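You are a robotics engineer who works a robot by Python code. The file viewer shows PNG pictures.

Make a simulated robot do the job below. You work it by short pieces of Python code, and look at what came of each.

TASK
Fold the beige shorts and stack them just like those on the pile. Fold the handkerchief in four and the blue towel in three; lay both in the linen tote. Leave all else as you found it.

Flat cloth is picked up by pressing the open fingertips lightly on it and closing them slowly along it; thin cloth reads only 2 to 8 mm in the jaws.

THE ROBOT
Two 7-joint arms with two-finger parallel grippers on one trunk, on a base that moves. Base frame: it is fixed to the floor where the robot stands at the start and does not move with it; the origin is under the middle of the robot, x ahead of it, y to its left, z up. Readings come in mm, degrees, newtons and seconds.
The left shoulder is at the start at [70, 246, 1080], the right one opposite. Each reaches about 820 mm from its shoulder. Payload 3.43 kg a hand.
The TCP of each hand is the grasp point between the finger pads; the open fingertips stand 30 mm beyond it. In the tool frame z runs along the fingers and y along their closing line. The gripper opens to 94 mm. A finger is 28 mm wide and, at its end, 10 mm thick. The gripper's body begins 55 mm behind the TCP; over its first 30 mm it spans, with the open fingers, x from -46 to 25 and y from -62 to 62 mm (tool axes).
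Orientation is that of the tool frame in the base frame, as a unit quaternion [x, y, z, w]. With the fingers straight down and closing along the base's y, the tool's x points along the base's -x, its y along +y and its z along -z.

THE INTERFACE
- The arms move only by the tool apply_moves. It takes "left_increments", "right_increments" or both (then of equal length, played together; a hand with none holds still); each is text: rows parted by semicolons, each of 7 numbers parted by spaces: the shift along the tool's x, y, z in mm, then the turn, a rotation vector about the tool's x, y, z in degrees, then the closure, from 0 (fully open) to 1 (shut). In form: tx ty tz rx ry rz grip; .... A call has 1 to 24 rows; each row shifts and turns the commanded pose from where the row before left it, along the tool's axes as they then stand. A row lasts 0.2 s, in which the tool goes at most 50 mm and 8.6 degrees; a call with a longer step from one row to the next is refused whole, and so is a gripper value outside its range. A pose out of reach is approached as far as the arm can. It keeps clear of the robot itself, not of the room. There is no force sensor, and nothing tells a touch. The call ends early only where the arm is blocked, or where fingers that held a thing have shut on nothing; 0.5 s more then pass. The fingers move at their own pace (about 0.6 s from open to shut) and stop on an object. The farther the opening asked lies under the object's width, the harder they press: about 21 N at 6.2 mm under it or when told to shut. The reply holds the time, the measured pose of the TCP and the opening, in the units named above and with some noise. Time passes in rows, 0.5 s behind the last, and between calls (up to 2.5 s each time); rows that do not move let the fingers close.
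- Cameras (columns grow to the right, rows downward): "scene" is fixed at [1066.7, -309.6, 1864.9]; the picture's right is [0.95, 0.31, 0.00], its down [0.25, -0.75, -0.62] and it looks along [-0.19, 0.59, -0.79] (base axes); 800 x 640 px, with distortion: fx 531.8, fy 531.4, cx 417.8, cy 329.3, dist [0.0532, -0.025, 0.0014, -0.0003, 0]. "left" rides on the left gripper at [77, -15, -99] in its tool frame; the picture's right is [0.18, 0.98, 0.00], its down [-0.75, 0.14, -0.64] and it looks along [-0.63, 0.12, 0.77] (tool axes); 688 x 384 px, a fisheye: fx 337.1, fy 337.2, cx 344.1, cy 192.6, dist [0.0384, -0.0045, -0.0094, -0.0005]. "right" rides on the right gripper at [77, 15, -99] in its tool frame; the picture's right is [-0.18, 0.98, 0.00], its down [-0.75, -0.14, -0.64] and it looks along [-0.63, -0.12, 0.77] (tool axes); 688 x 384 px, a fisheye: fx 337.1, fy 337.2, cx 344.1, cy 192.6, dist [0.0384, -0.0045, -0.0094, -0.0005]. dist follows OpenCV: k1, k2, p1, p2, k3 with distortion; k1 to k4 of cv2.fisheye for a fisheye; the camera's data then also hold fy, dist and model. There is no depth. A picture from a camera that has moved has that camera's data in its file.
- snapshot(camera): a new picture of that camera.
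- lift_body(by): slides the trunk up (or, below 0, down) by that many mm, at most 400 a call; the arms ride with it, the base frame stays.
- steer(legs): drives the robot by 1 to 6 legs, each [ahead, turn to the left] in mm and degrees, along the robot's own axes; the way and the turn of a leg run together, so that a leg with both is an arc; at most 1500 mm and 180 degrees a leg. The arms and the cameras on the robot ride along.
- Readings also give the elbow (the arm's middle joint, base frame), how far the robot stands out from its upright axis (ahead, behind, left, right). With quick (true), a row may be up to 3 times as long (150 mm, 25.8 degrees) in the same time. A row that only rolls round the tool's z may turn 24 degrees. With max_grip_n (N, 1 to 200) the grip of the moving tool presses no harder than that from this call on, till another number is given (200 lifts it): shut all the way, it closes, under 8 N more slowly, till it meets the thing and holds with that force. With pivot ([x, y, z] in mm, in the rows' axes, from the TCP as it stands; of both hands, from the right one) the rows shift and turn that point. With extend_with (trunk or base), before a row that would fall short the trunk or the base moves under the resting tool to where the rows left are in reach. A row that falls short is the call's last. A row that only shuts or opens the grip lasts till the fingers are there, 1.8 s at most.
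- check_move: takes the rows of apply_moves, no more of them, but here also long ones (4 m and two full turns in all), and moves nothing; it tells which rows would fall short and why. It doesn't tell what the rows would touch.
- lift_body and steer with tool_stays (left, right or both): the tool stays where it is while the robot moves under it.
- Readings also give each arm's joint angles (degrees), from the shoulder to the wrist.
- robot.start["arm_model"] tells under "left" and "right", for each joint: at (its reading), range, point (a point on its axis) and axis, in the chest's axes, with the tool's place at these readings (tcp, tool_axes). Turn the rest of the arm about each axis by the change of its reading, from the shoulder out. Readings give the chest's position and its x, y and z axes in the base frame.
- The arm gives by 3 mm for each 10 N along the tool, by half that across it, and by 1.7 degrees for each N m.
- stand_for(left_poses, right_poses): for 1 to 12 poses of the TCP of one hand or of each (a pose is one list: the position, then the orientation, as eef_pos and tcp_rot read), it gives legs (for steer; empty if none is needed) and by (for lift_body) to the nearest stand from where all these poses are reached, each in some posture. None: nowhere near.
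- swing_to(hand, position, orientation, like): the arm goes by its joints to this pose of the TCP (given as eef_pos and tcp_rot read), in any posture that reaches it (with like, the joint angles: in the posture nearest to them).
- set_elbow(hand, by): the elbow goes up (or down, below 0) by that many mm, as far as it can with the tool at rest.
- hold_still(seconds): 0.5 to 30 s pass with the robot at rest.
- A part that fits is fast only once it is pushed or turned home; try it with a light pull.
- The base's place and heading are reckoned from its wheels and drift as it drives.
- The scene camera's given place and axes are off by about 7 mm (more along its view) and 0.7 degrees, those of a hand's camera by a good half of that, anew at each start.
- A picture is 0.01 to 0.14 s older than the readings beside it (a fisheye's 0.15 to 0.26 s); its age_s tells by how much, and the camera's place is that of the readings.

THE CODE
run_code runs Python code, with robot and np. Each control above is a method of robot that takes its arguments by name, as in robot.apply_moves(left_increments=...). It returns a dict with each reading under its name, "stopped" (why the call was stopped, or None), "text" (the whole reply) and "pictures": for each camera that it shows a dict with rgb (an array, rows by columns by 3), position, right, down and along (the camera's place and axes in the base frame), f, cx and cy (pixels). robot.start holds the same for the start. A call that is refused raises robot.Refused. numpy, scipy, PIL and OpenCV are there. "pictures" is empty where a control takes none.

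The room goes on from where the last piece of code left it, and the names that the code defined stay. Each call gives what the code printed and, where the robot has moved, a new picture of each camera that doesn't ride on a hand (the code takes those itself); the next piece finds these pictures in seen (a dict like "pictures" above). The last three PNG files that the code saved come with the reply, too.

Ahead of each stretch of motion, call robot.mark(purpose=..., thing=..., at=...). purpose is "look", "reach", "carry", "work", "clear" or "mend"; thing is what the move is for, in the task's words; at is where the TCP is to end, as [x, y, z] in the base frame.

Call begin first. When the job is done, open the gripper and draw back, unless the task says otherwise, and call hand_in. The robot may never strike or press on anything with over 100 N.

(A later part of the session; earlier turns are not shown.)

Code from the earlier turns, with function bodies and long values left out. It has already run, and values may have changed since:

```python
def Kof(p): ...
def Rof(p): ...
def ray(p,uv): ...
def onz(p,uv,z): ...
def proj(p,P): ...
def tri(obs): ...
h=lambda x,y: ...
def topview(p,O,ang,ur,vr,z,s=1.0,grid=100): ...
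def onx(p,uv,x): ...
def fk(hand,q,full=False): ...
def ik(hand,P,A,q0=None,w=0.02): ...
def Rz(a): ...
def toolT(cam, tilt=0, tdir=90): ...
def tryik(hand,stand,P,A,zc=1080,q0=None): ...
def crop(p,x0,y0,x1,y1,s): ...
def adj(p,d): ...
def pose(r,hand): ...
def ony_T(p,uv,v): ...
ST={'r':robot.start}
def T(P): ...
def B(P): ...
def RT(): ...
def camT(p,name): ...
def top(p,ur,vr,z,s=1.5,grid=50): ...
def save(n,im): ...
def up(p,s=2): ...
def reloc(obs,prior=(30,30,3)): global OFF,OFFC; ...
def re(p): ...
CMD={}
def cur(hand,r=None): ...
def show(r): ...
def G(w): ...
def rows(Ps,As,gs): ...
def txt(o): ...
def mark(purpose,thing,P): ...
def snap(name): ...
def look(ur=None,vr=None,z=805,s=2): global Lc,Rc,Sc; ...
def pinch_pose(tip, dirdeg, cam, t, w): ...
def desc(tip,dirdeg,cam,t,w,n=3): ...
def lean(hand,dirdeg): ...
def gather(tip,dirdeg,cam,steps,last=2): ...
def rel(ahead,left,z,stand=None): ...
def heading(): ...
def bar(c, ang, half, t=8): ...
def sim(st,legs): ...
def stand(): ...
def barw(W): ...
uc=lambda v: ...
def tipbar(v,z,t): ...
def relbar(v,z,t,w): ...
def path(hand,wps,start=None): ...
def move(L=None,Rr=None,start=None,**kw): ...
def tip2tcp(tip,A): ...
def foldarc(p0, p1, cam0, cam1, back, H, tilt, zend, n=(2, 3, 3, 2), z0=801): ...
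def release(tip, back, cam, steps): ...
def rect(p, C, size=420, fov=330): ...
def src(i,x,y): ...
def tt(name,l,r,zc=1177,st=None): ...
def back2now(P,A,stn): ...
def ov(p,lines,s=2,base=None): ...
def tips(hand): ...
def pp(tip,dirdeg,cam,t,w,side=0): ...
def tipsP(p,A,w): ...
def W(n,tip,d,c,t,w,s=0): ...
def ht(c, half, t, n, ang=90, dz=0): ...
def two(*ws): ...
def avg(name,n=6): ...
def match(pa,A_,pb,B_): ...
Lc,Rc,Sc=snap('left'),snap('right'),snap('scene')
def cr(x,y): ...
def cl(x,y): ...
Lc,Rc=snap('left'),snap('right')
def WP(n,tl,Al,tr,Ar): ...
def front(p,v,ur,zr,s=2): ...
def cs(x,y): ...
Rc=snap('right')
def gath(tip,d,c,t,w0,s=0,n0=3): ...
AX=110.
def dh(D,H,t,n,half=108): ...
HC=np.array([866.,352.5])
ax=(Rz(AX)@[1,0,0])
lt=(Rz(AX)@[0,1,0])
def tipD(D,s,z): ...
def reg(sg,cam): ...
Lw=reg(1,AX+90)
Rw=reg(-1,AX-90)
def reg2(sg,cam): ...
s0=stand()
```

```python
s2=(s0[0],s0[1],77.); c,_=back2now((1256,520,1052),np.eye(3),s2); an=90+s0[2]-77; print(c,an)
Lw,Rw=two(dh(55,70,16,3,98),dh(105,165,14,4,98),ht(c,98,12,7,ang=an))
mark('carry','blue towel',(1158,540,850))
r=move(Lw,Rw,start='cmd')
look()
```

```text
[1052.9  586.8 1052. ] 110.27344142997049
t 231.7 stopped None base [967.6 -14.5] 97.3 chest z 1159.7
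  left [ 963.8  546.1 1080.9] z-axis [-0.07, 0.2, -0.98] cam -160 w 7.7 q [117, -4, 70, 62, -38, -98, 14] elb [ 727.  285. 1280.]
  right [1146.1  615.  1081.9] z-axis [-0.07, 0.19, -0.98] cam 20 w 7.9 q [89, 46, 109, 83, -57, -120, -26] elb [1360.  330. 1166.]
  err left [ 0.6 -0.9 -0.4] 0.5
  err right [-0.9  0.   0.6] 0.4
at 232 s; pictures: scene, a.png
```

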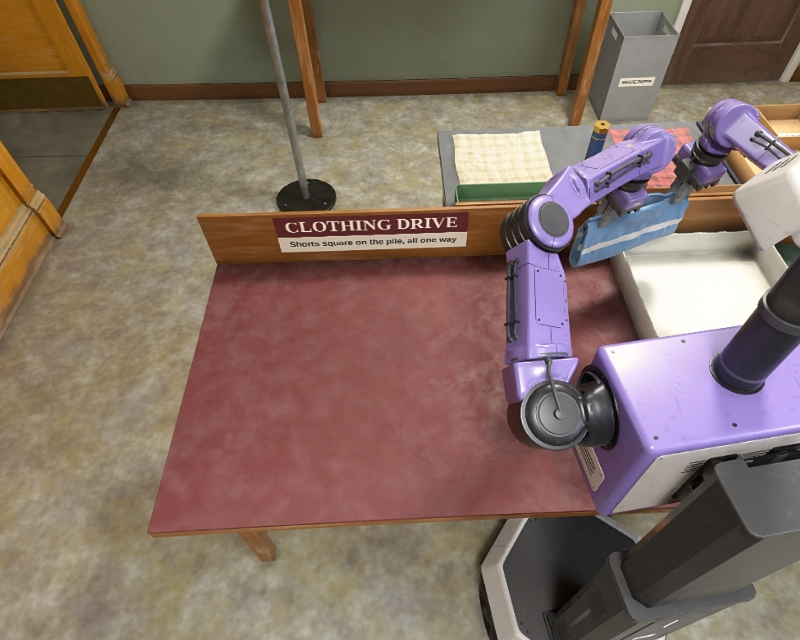

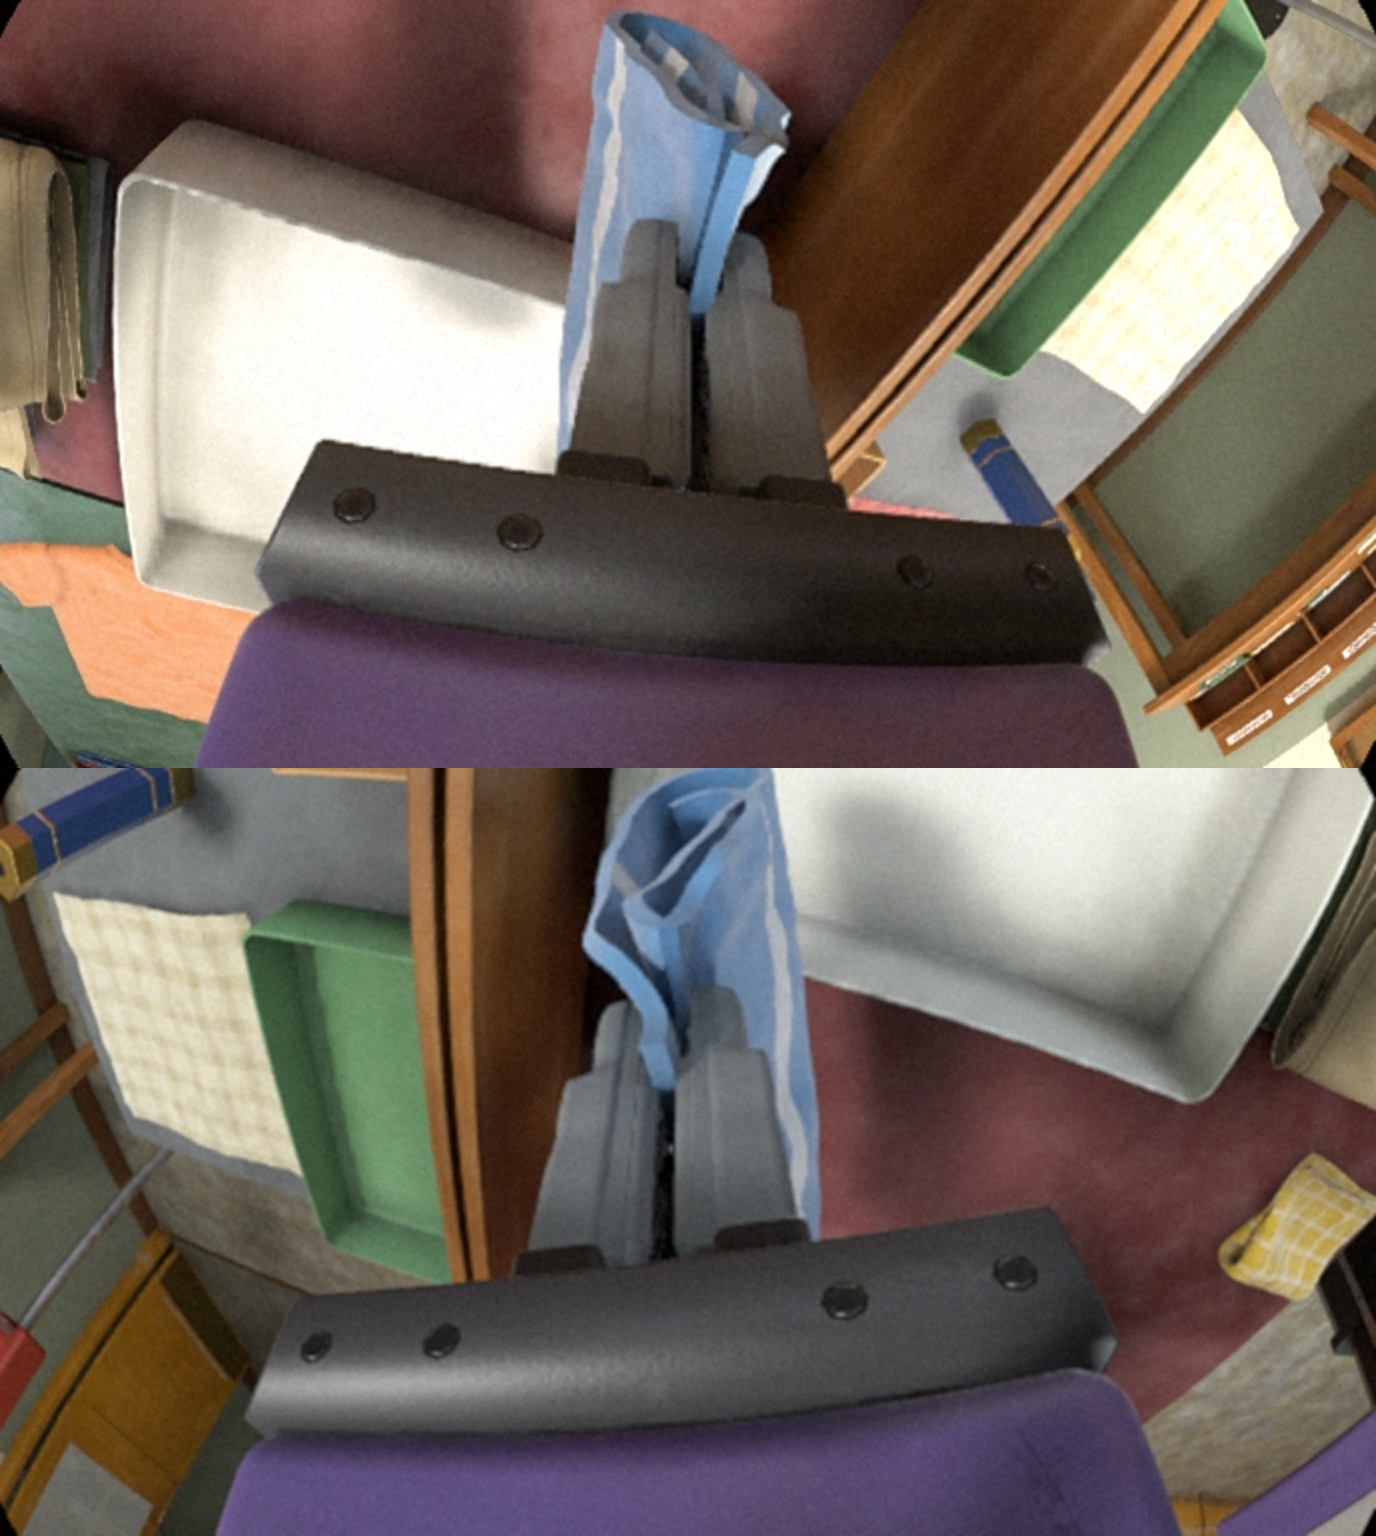

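```python
L2,R2=Lc,Rc
r=robot.steer(legs=[[0,round(77-stand()[2],1)]]); show(r)
for hd in('left','right'): CMD[hd]=cur(hd)
look()
TL=[[(1085,700,882),(1085,347,882),(1467,347,882),(1467,700,882),(1085,700,882)],[(1000,718,798),(1500,718,798)]]
save('a',np.vstack([ov(Lc,TL),ov(Rc,TL)]))
```

```text
t 235.2 stopped None base [963.7 -19.5] 77.6 chest z 1159.7
  left [1157.4  512.9 1080.8] z-axis [-0.0, 0.21, -0.98] cam 180 w 7.7 q [117, -4, 70, 62, -38, -98, 14] elb [ 847.  349. 1280.]
  right [1352.4  515.  1081.3] z-axis [0.01, 0.2, -0.98] cam 0 w 7.9 q [89, 46, 109, 83, -57, -120, -26] elb [1455.  173. 1166.]
at 236 s; pictures: scene, a.png
```

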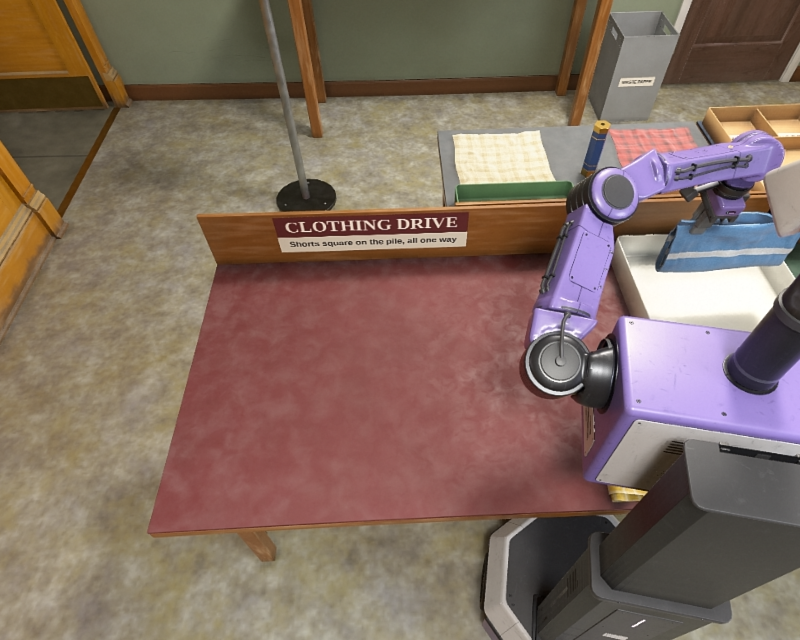

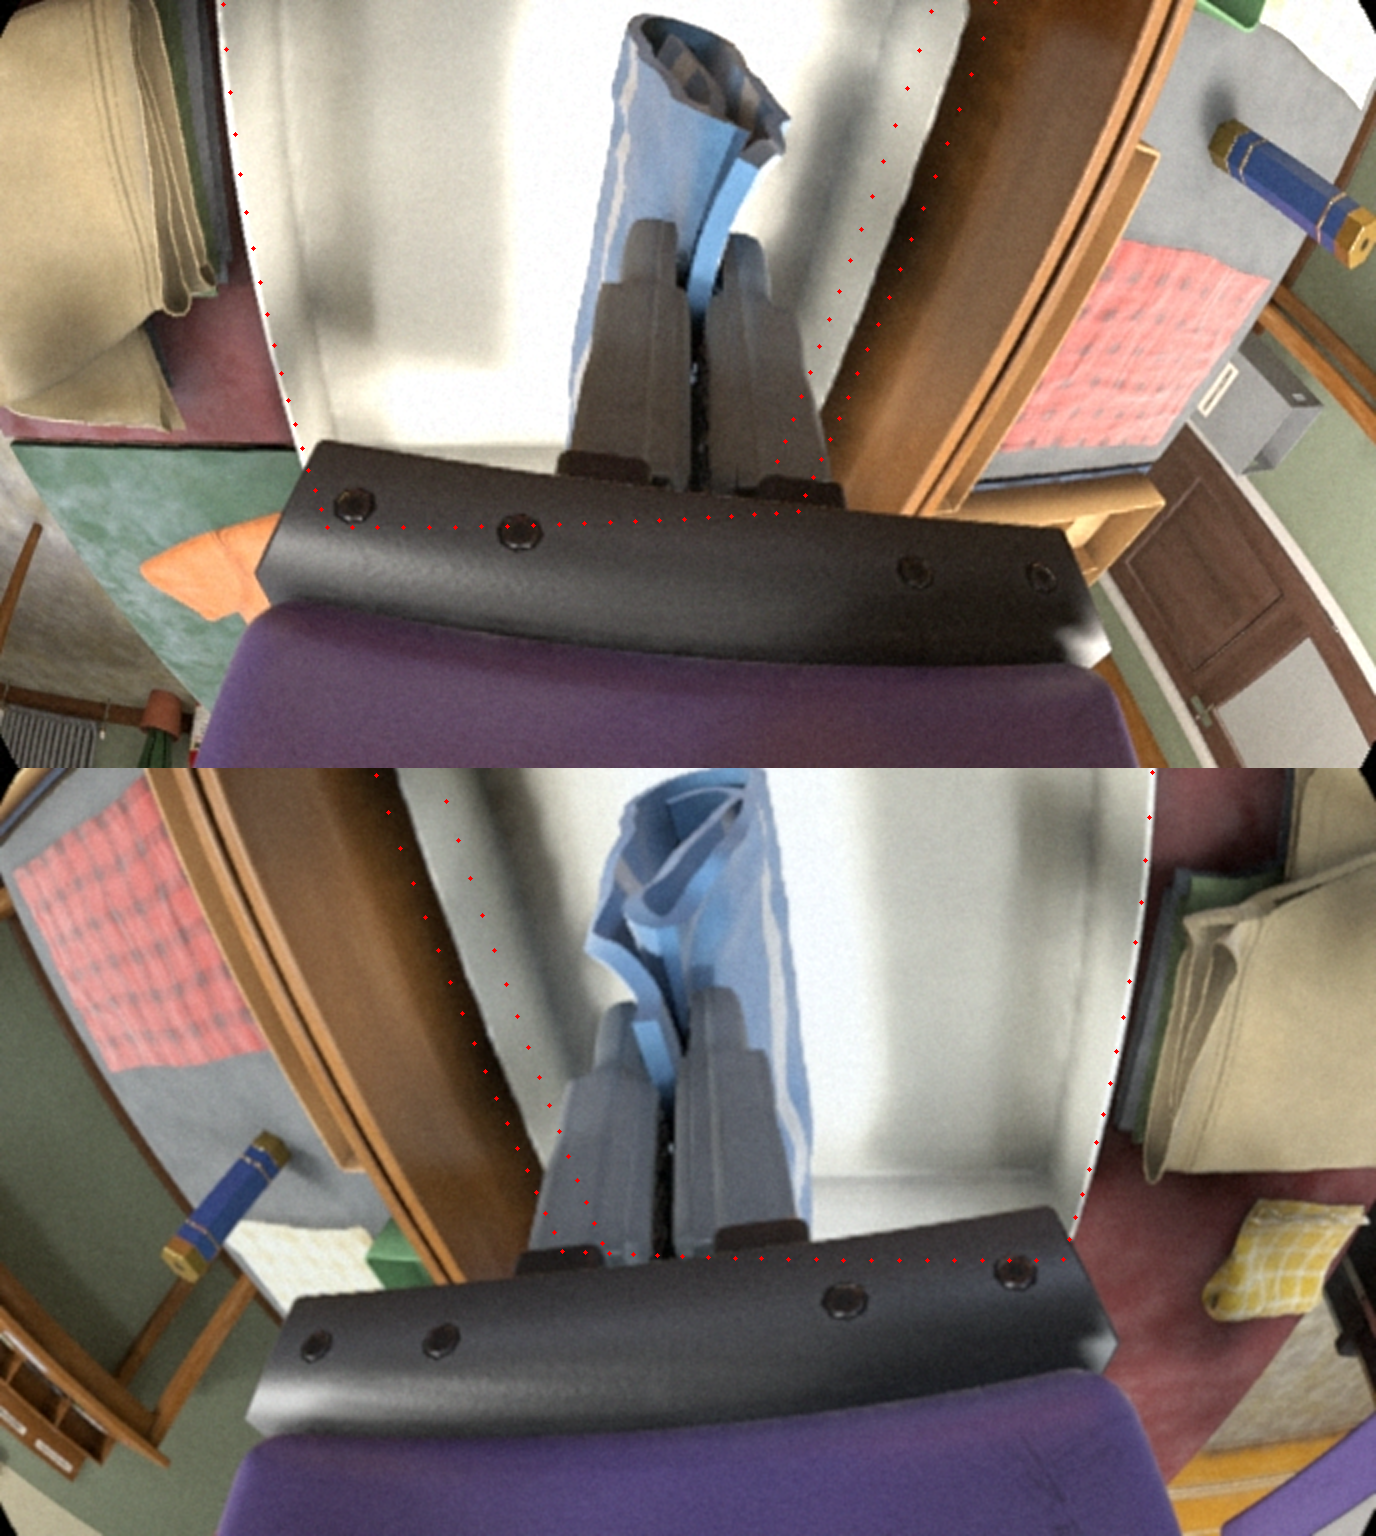

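```python
print('floor NL',tri([(R2,h(1170,1040-768)),(Rc,h(1060,1178-768))]), 'NR',tri([(L2,h(165,532)),(Lc,h(332,447))]))
print('far rim',[onz(Lc,h(*a),882).round().tolist() for a in[(966,20),(905,205),(822,412)]],[onz(Rc,h(a[0],a[1]-768),882).round().tolist() for a in[(398,772),(490,1035),(542,1165)]])
print('floor far',[onz(Lc,h(*a),804).round().tolist() for a in[(885,30),(840,160)]],'floor near',[onz(Lc,h(*a),804).round().tolist() for a in[(278,50),(300,280)]])
print('floor right',[onz(Lc,h(*a),804).round().tolist() for a in[(340,447),(560,447)]],'floor left',[onz(Rc,h(a[0],a[1]-768),804).round().tolist() for a in[(820,1178),(1040,1176)]])
Sc2={**Sc,'position':np.array(Sc['position'])+[11,-2,0]}
save('b',crop(Sc,630,180,800,340,6))
print('BL',tri([(Lc,h(645,17)),(Sc2,(657,268))]))
print('BR',tri([(Rc,h(752,775-768)),(Sc2,(778,264))]))
```

```text
floor NL (array([1090.1,  336.2,  806.2]), [2.1, 2.1]) NR (array([1417.3,  359. ,  850.3]), [3.1, 3.1])
far rim [[1099.0, 687.0, 882.0], [1205.0, 688.0, 882.0], [1360.0, 685.0, 882.0]] [[1425.0, 687.0, 882.0], [1270.0, 687.0, 882.0], [1170.0, 687.0, 882.0]]
floor far [[1124.0, 687.0, 804.0], [1212.0, 683.0, 804.0]] floor near [[1165.0, 344.0, 804.0], [1314.0, 341.0, 804.0]]
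floor right [[1466.0, 345.0, 804.0], [1468.0, 521.0, 804.0]] floor left [[1087.0, 516.0, 804.0], [1088.0, 350.0, 804.0]]
BL (array([1122.3,  520.4,  930.9]), [2.6, 2.6])
BR (array([1398.6,  509. ,  942.6]), [2.4, 2.4])
at 236 s; pictures: b.png
```

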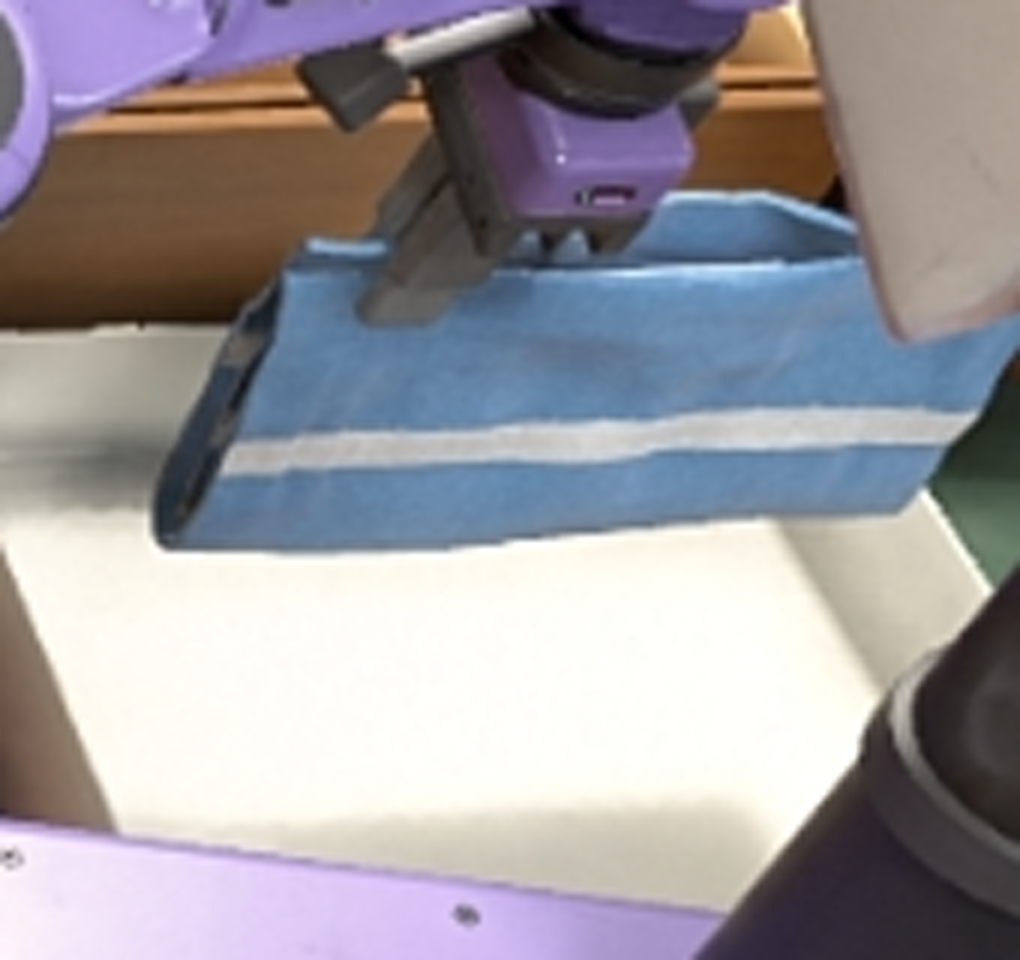

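```python
seq=[(5,630,1000,27),(3,650,934,32),(3,614,900,34),(3,572,860,34),(3,546,827,30)]
Lw,Rw=two(*[ht((1268,v,z),98,t,n) for n,v,z,t in seq])
mark('carry','blue towel',Lw[-1][1])
r=move(Lw,Rw,start='cmd')
look()
save('c',np.hstack([top(Lc,(1060,1290),(330,720),812,2.5,20),top(Rc,(1250,1490),(330,720),812,2.5,20)]))
```

```text
t 239.7 stopped None base [963.7 -19.5] 77.6 chest z 1159.7
  left [1170.6  530.6  853.3] z-axis [-0.0, 0.5, -0.86] cam -180 w 7.7 q [100, -15, 48, 65, -76, -65, 27] elb [ 895.  351. 1189.]
  right [1365.9  530.6  853.4] z-axis [-0.0, 0.5, -0.86] cam 0 w 7.7 q [59, 53, 108, 91, -104, -65, -44] elb [1470.  119. 1068.]
  err left [ 0.6 -0.4  0.3] 0.4
  err right [-0.1 -0.4  0.4] 0.4
at 240 s; pictures: scene, a.png, c.png
```

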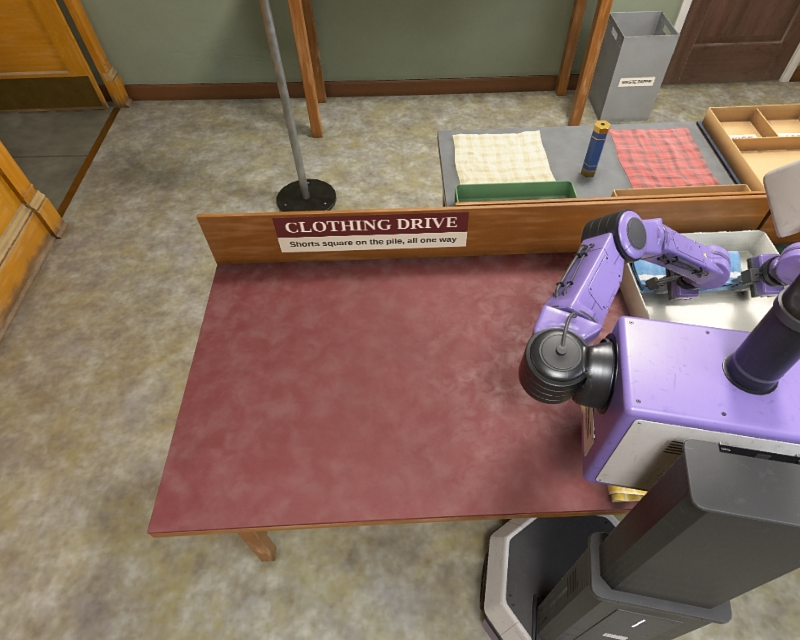

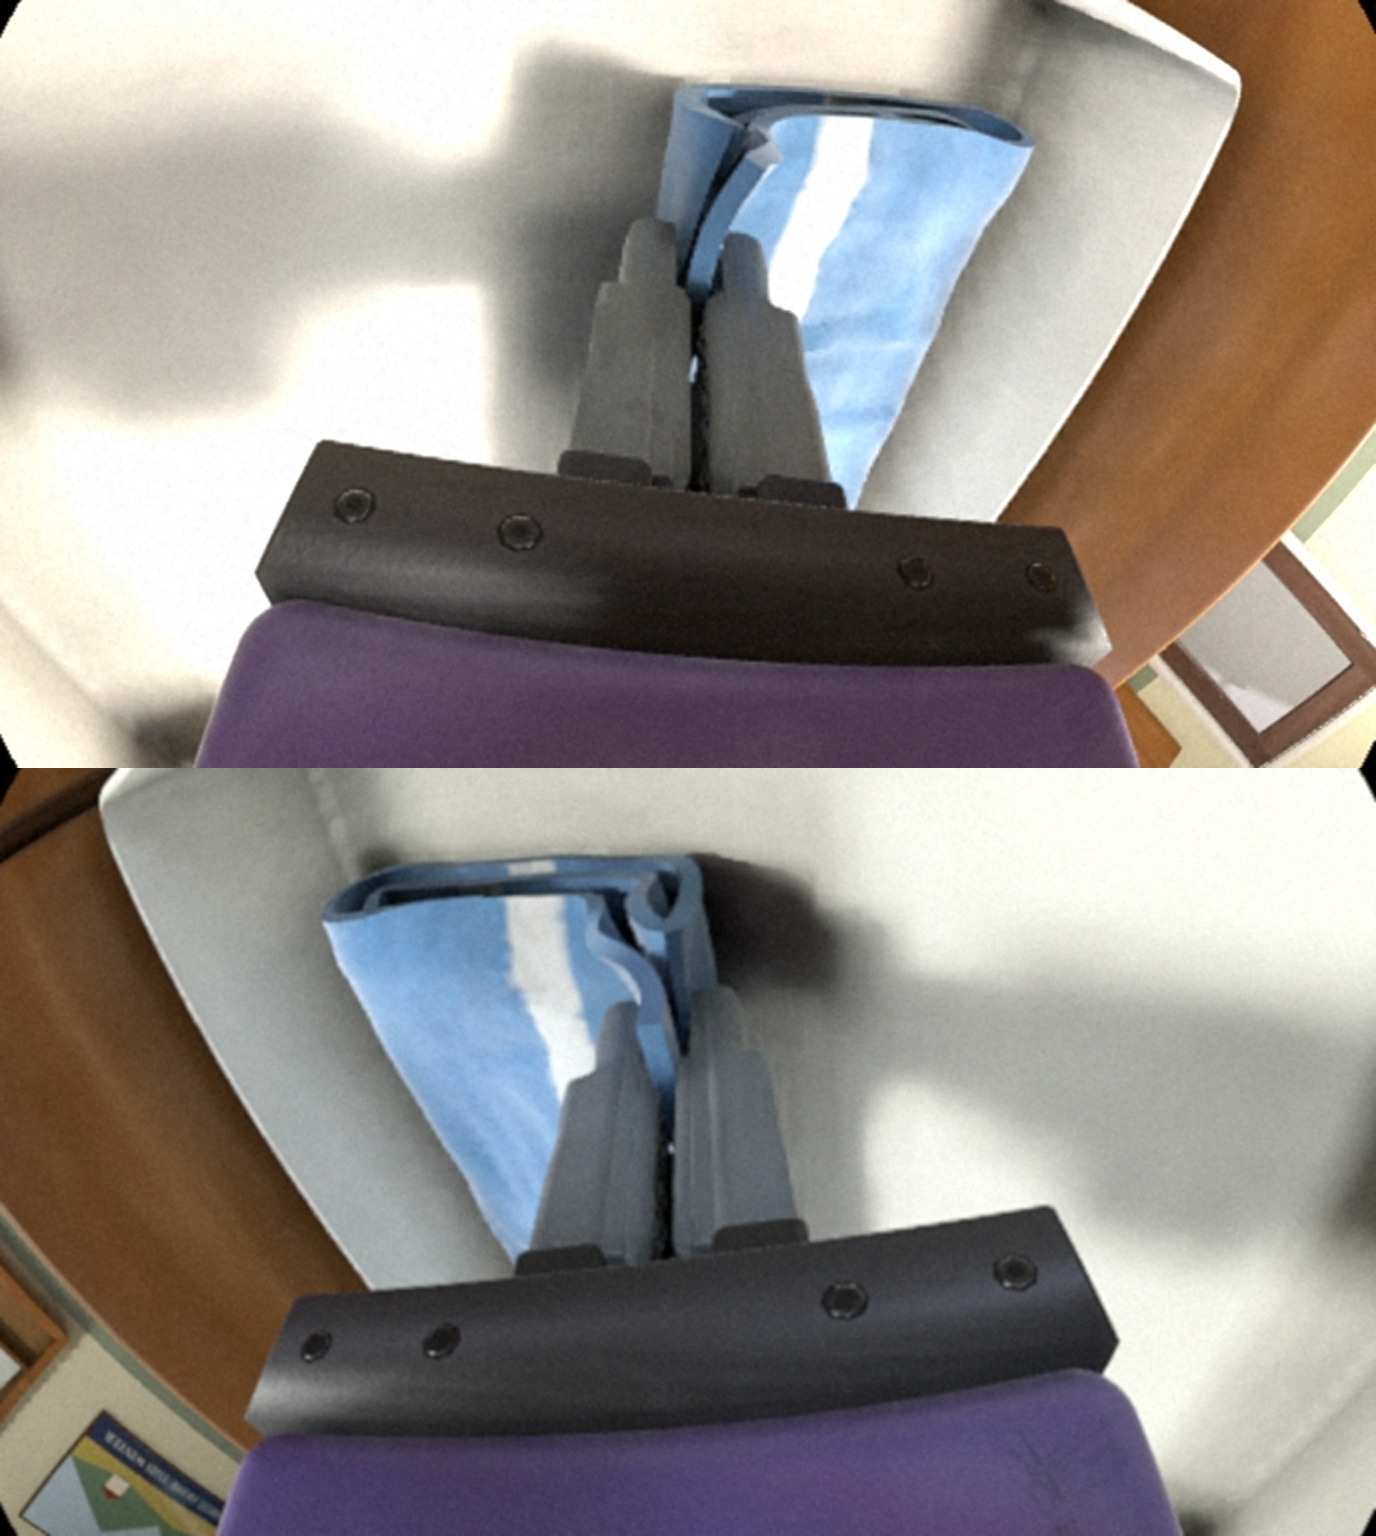

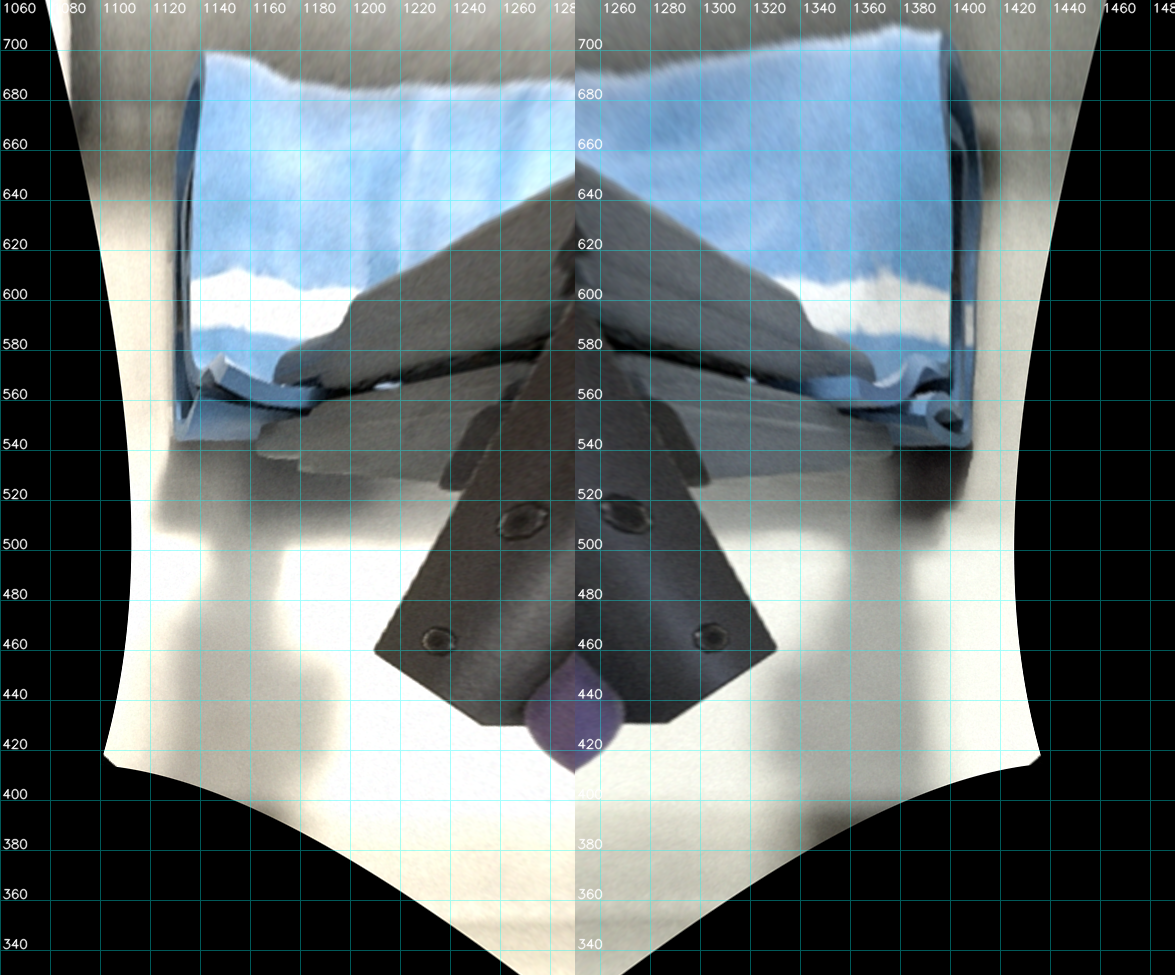

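```python
def rl(u,cam):
    return [W(2,(u,549,829),90,cam,25,22),W(3,(u,549,829),90,cam,14,50),W(3,(u,549,850),90,cam,12,52),W(3,(u,540,905),90,cam,12,52)]
Lw=rl(1170,180); Rw=rl(1366,0)
mark('clear','blue towel',Lw[-1][1])
r=move(Lw,Rw,start='cmd')
look()
save('c',np.hstack([top(Lc,(1060,1290),(330,720),818,2.5,20),top(Rc,(1250,1490),(330,720),818,2.5,20)]))
```

```text
t 243.2 stopped None base [963.7 -19.5] 77.6 chest z 1160.4
  left [1170.3  508.   928.8] z-axis [-0.0, 0.21, -0.98] cam 180 w 52.8 q [104, -8, 61, 63, -52, -80, 13] elb [ 869.  362. 1215.]
  right [1366.3  508.2  928.6] z-axis [-0.0, 0.21, -0.98] cam 0 w 50.4 q [72, 50, 107, 87, -76, -97, -38] elb [1466.  147. 1106.]
  err left [ 0.3 -0.3 -0.1] 0.2
  err right [ 0.3 -0.1 -0.3] 0.3
at 243 s; pictures: scene, a.png, c.png
```

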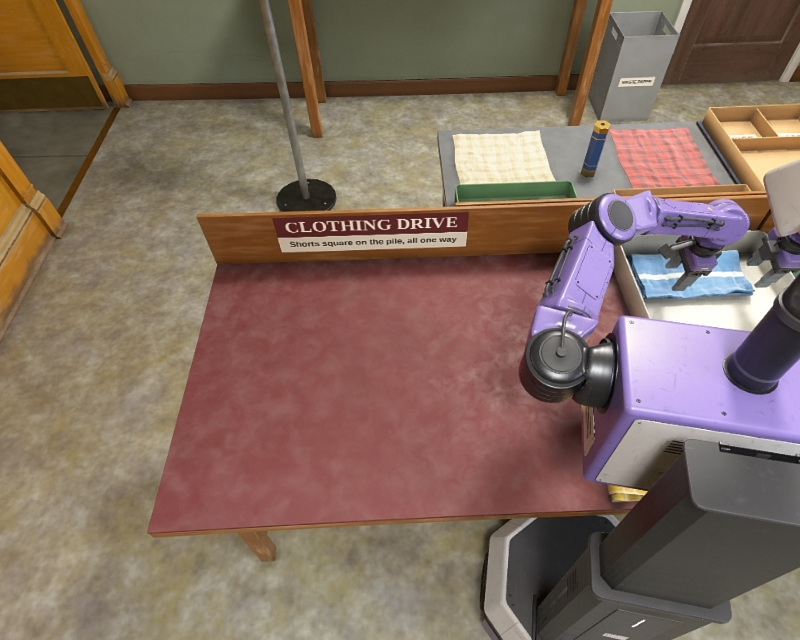

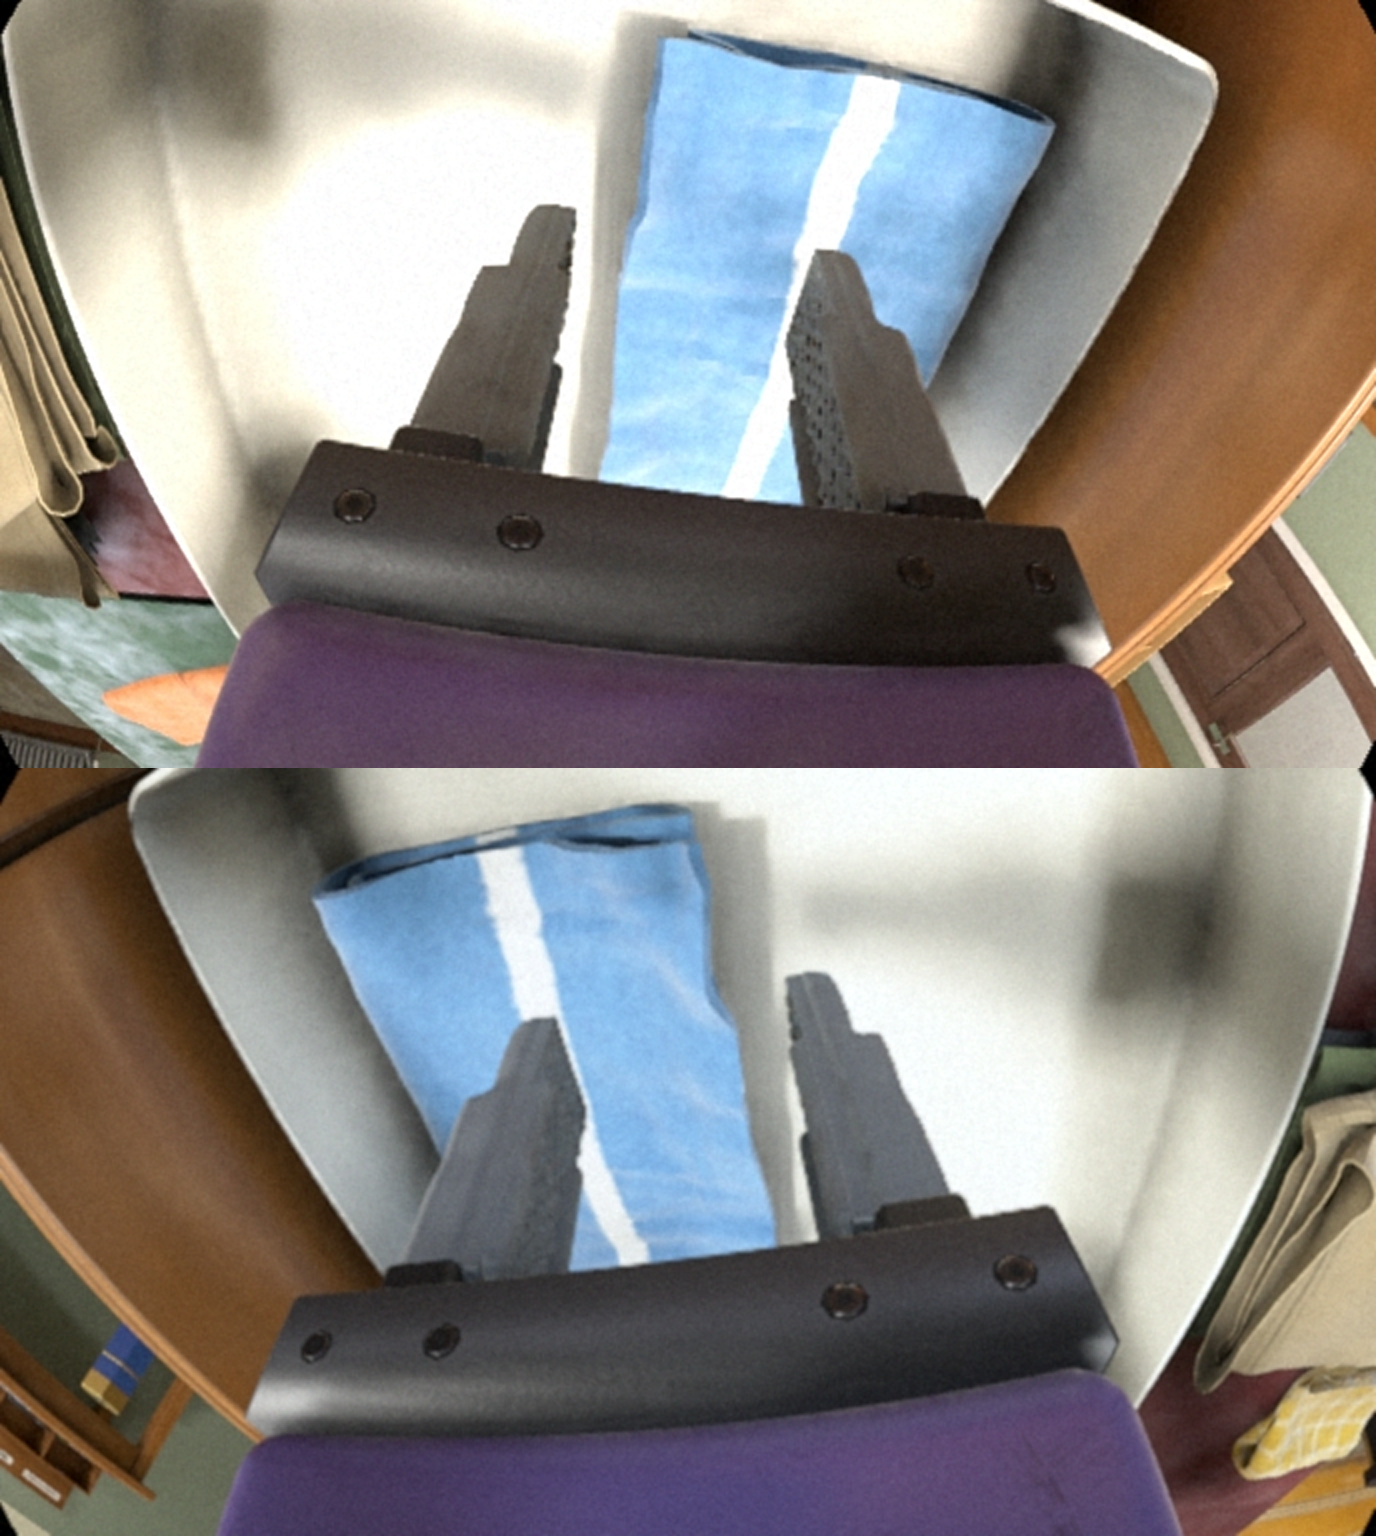

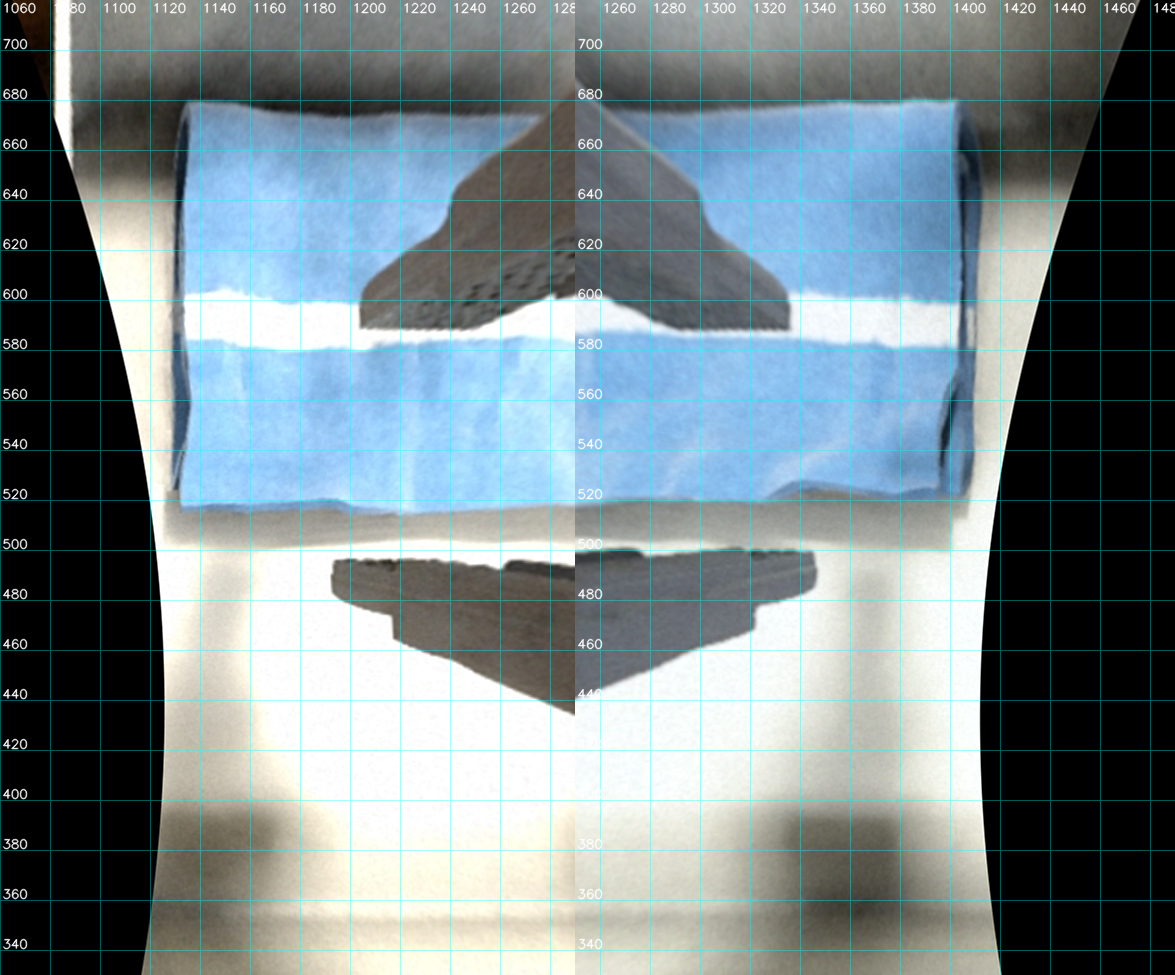

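```python
legs=[[-150,0]]; stn=tuple(sim(stand(),legs))
hr,AR_=pp((925,88,885),0,90,4,46)
pr,Ar=back2now(hr,AR_,stn); pl=rel(340,320,1000); Al=toolT(heading()+90,10,heading())
print(pr,pl)
Lw=[(4,(1140,500,985),toolT(180,12,90),None),(13,pl,Al,None)]
Rw=[(4,(1335,490,985),toolT(8,11,85),None),(9,(1050,305,975),toolT(68,5,40),None),(4,pr,Ar,46)]
move(Lw,Rw,check=True,start='cmd')
q=np.array(ST['r']['right_joint angles'])
for nm,(P,A) in[('hover',(hr,AR_)),('grip',pp((927,88,803),0,90,6,46)),('up',pp((1100,300,1040),0,90,10,4)),('far',pp((1360,430,925),0,90,25,4)),('end',pp((1240,430,815),0,90,28,4))]:
    q,e,el=tryik('right',stn,P,A,1160,q); print(nm,q,e,el)
```

```text
end [ 931.4 -166.    77.6] column max v -59 nearest leg 488
[932.2 234.5 913.3] [ 724.3  381.4 1000. ]
left 17 rows max 42.0 1.0
right 17 rows max 45.8 6.8
left hand would fall short: row 16, 17 (row 16: joint 4 at its end (1 is at the shoulder); short by 7.0 mm and 0.0 degrees; the last pose is in reach with the trunk moved by -50.0 mm; with extend_with the robot looks for a place from which the rows are in reach)
hover [  80.   -0.   86.  115.  -62. -115.  -39.] 0.0 [1219.  133. 1107.]
grip [  71.   -1.   77.  109.  -75. -111.  -44.] 0.0 [1213.  121. 1059.]
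up [  99.   22.   95.   92.  -36. -135.  -73.] 0.0 [1326.  101. 1207.]
far [  89.   23.   85.   52.  -75. -113. -126.] 0.0 [1331.  102. 1151.]
end [  79.    6.   80.   43.  -81. -106. -117.] 0.0 [1248.  127. 1099.]
at 243 s; pictures: scene
```

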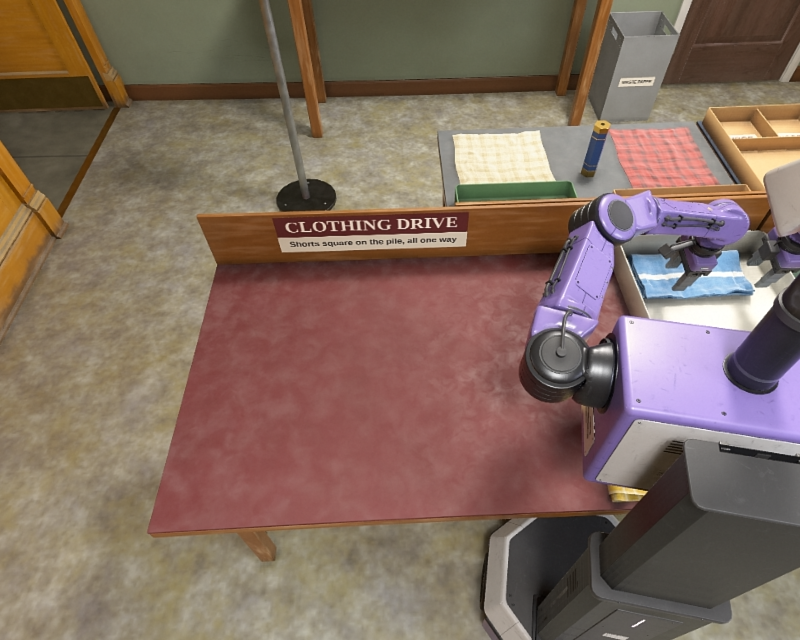

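```python
pl=rel(400,270,1000)
Lw=[(4,(1140,500,985),toolT(180,12,90),None),(13,pl,Al,None)]
mark('reach','handkerchief',hr)
r=move(Lw,Rw,start='cmd')
r=robot.steer(legs=legs); show(r)
for hd in('left','right'): CMD[hd]=cur(hd)
look((800,1200),(-50,300),805,3)
save('c',top(Rc,(850,1130),(-40,220),805,4,20))
```

```text
t 247.3 stopped None base [963.7 -19.5] 77.6 chest z 1159.8
  left [ 787.3  428.7 1000.1] z-axis [0.03, 0.17, -0.98] cam 168 w 52.8 q [136, 78, 48, 136, -61, -96, -6] elb [ 486.  235. 1204.]
  right [932.3 234.7 913.2] z-axis [0.07, 0.0, -1.0] cam 90 w 47.3 q [75, -1, 88, 114, -62, -122, -35] elb [1251.  277. 1083.]
  err left [ 1.3 -0.5  0.1] 0.2
  err right [ 0.1  0.2 -0.1] 0.3
t 249.3 stopped None base [ 935.4 -159.9] 77.2 chest z 1159.8
  left [755.1 285.8 999.9] z-axis [0.03, 0.17, -0.98] cam 168 w 52.8 q [136, 78, 48, 136, -61, -97, -6] elb [ 454.   92. 1204.]
  right [900.9  91.8 913.2] z-axis [0.07, 0.0, -1.0] cam 90 w 47.3 q [75, -1, 88, 115, -62, -122, -35] elb [1220.  133. 1082.]
at 249 s; pictures: scene, a.png, b.png, c.png
```

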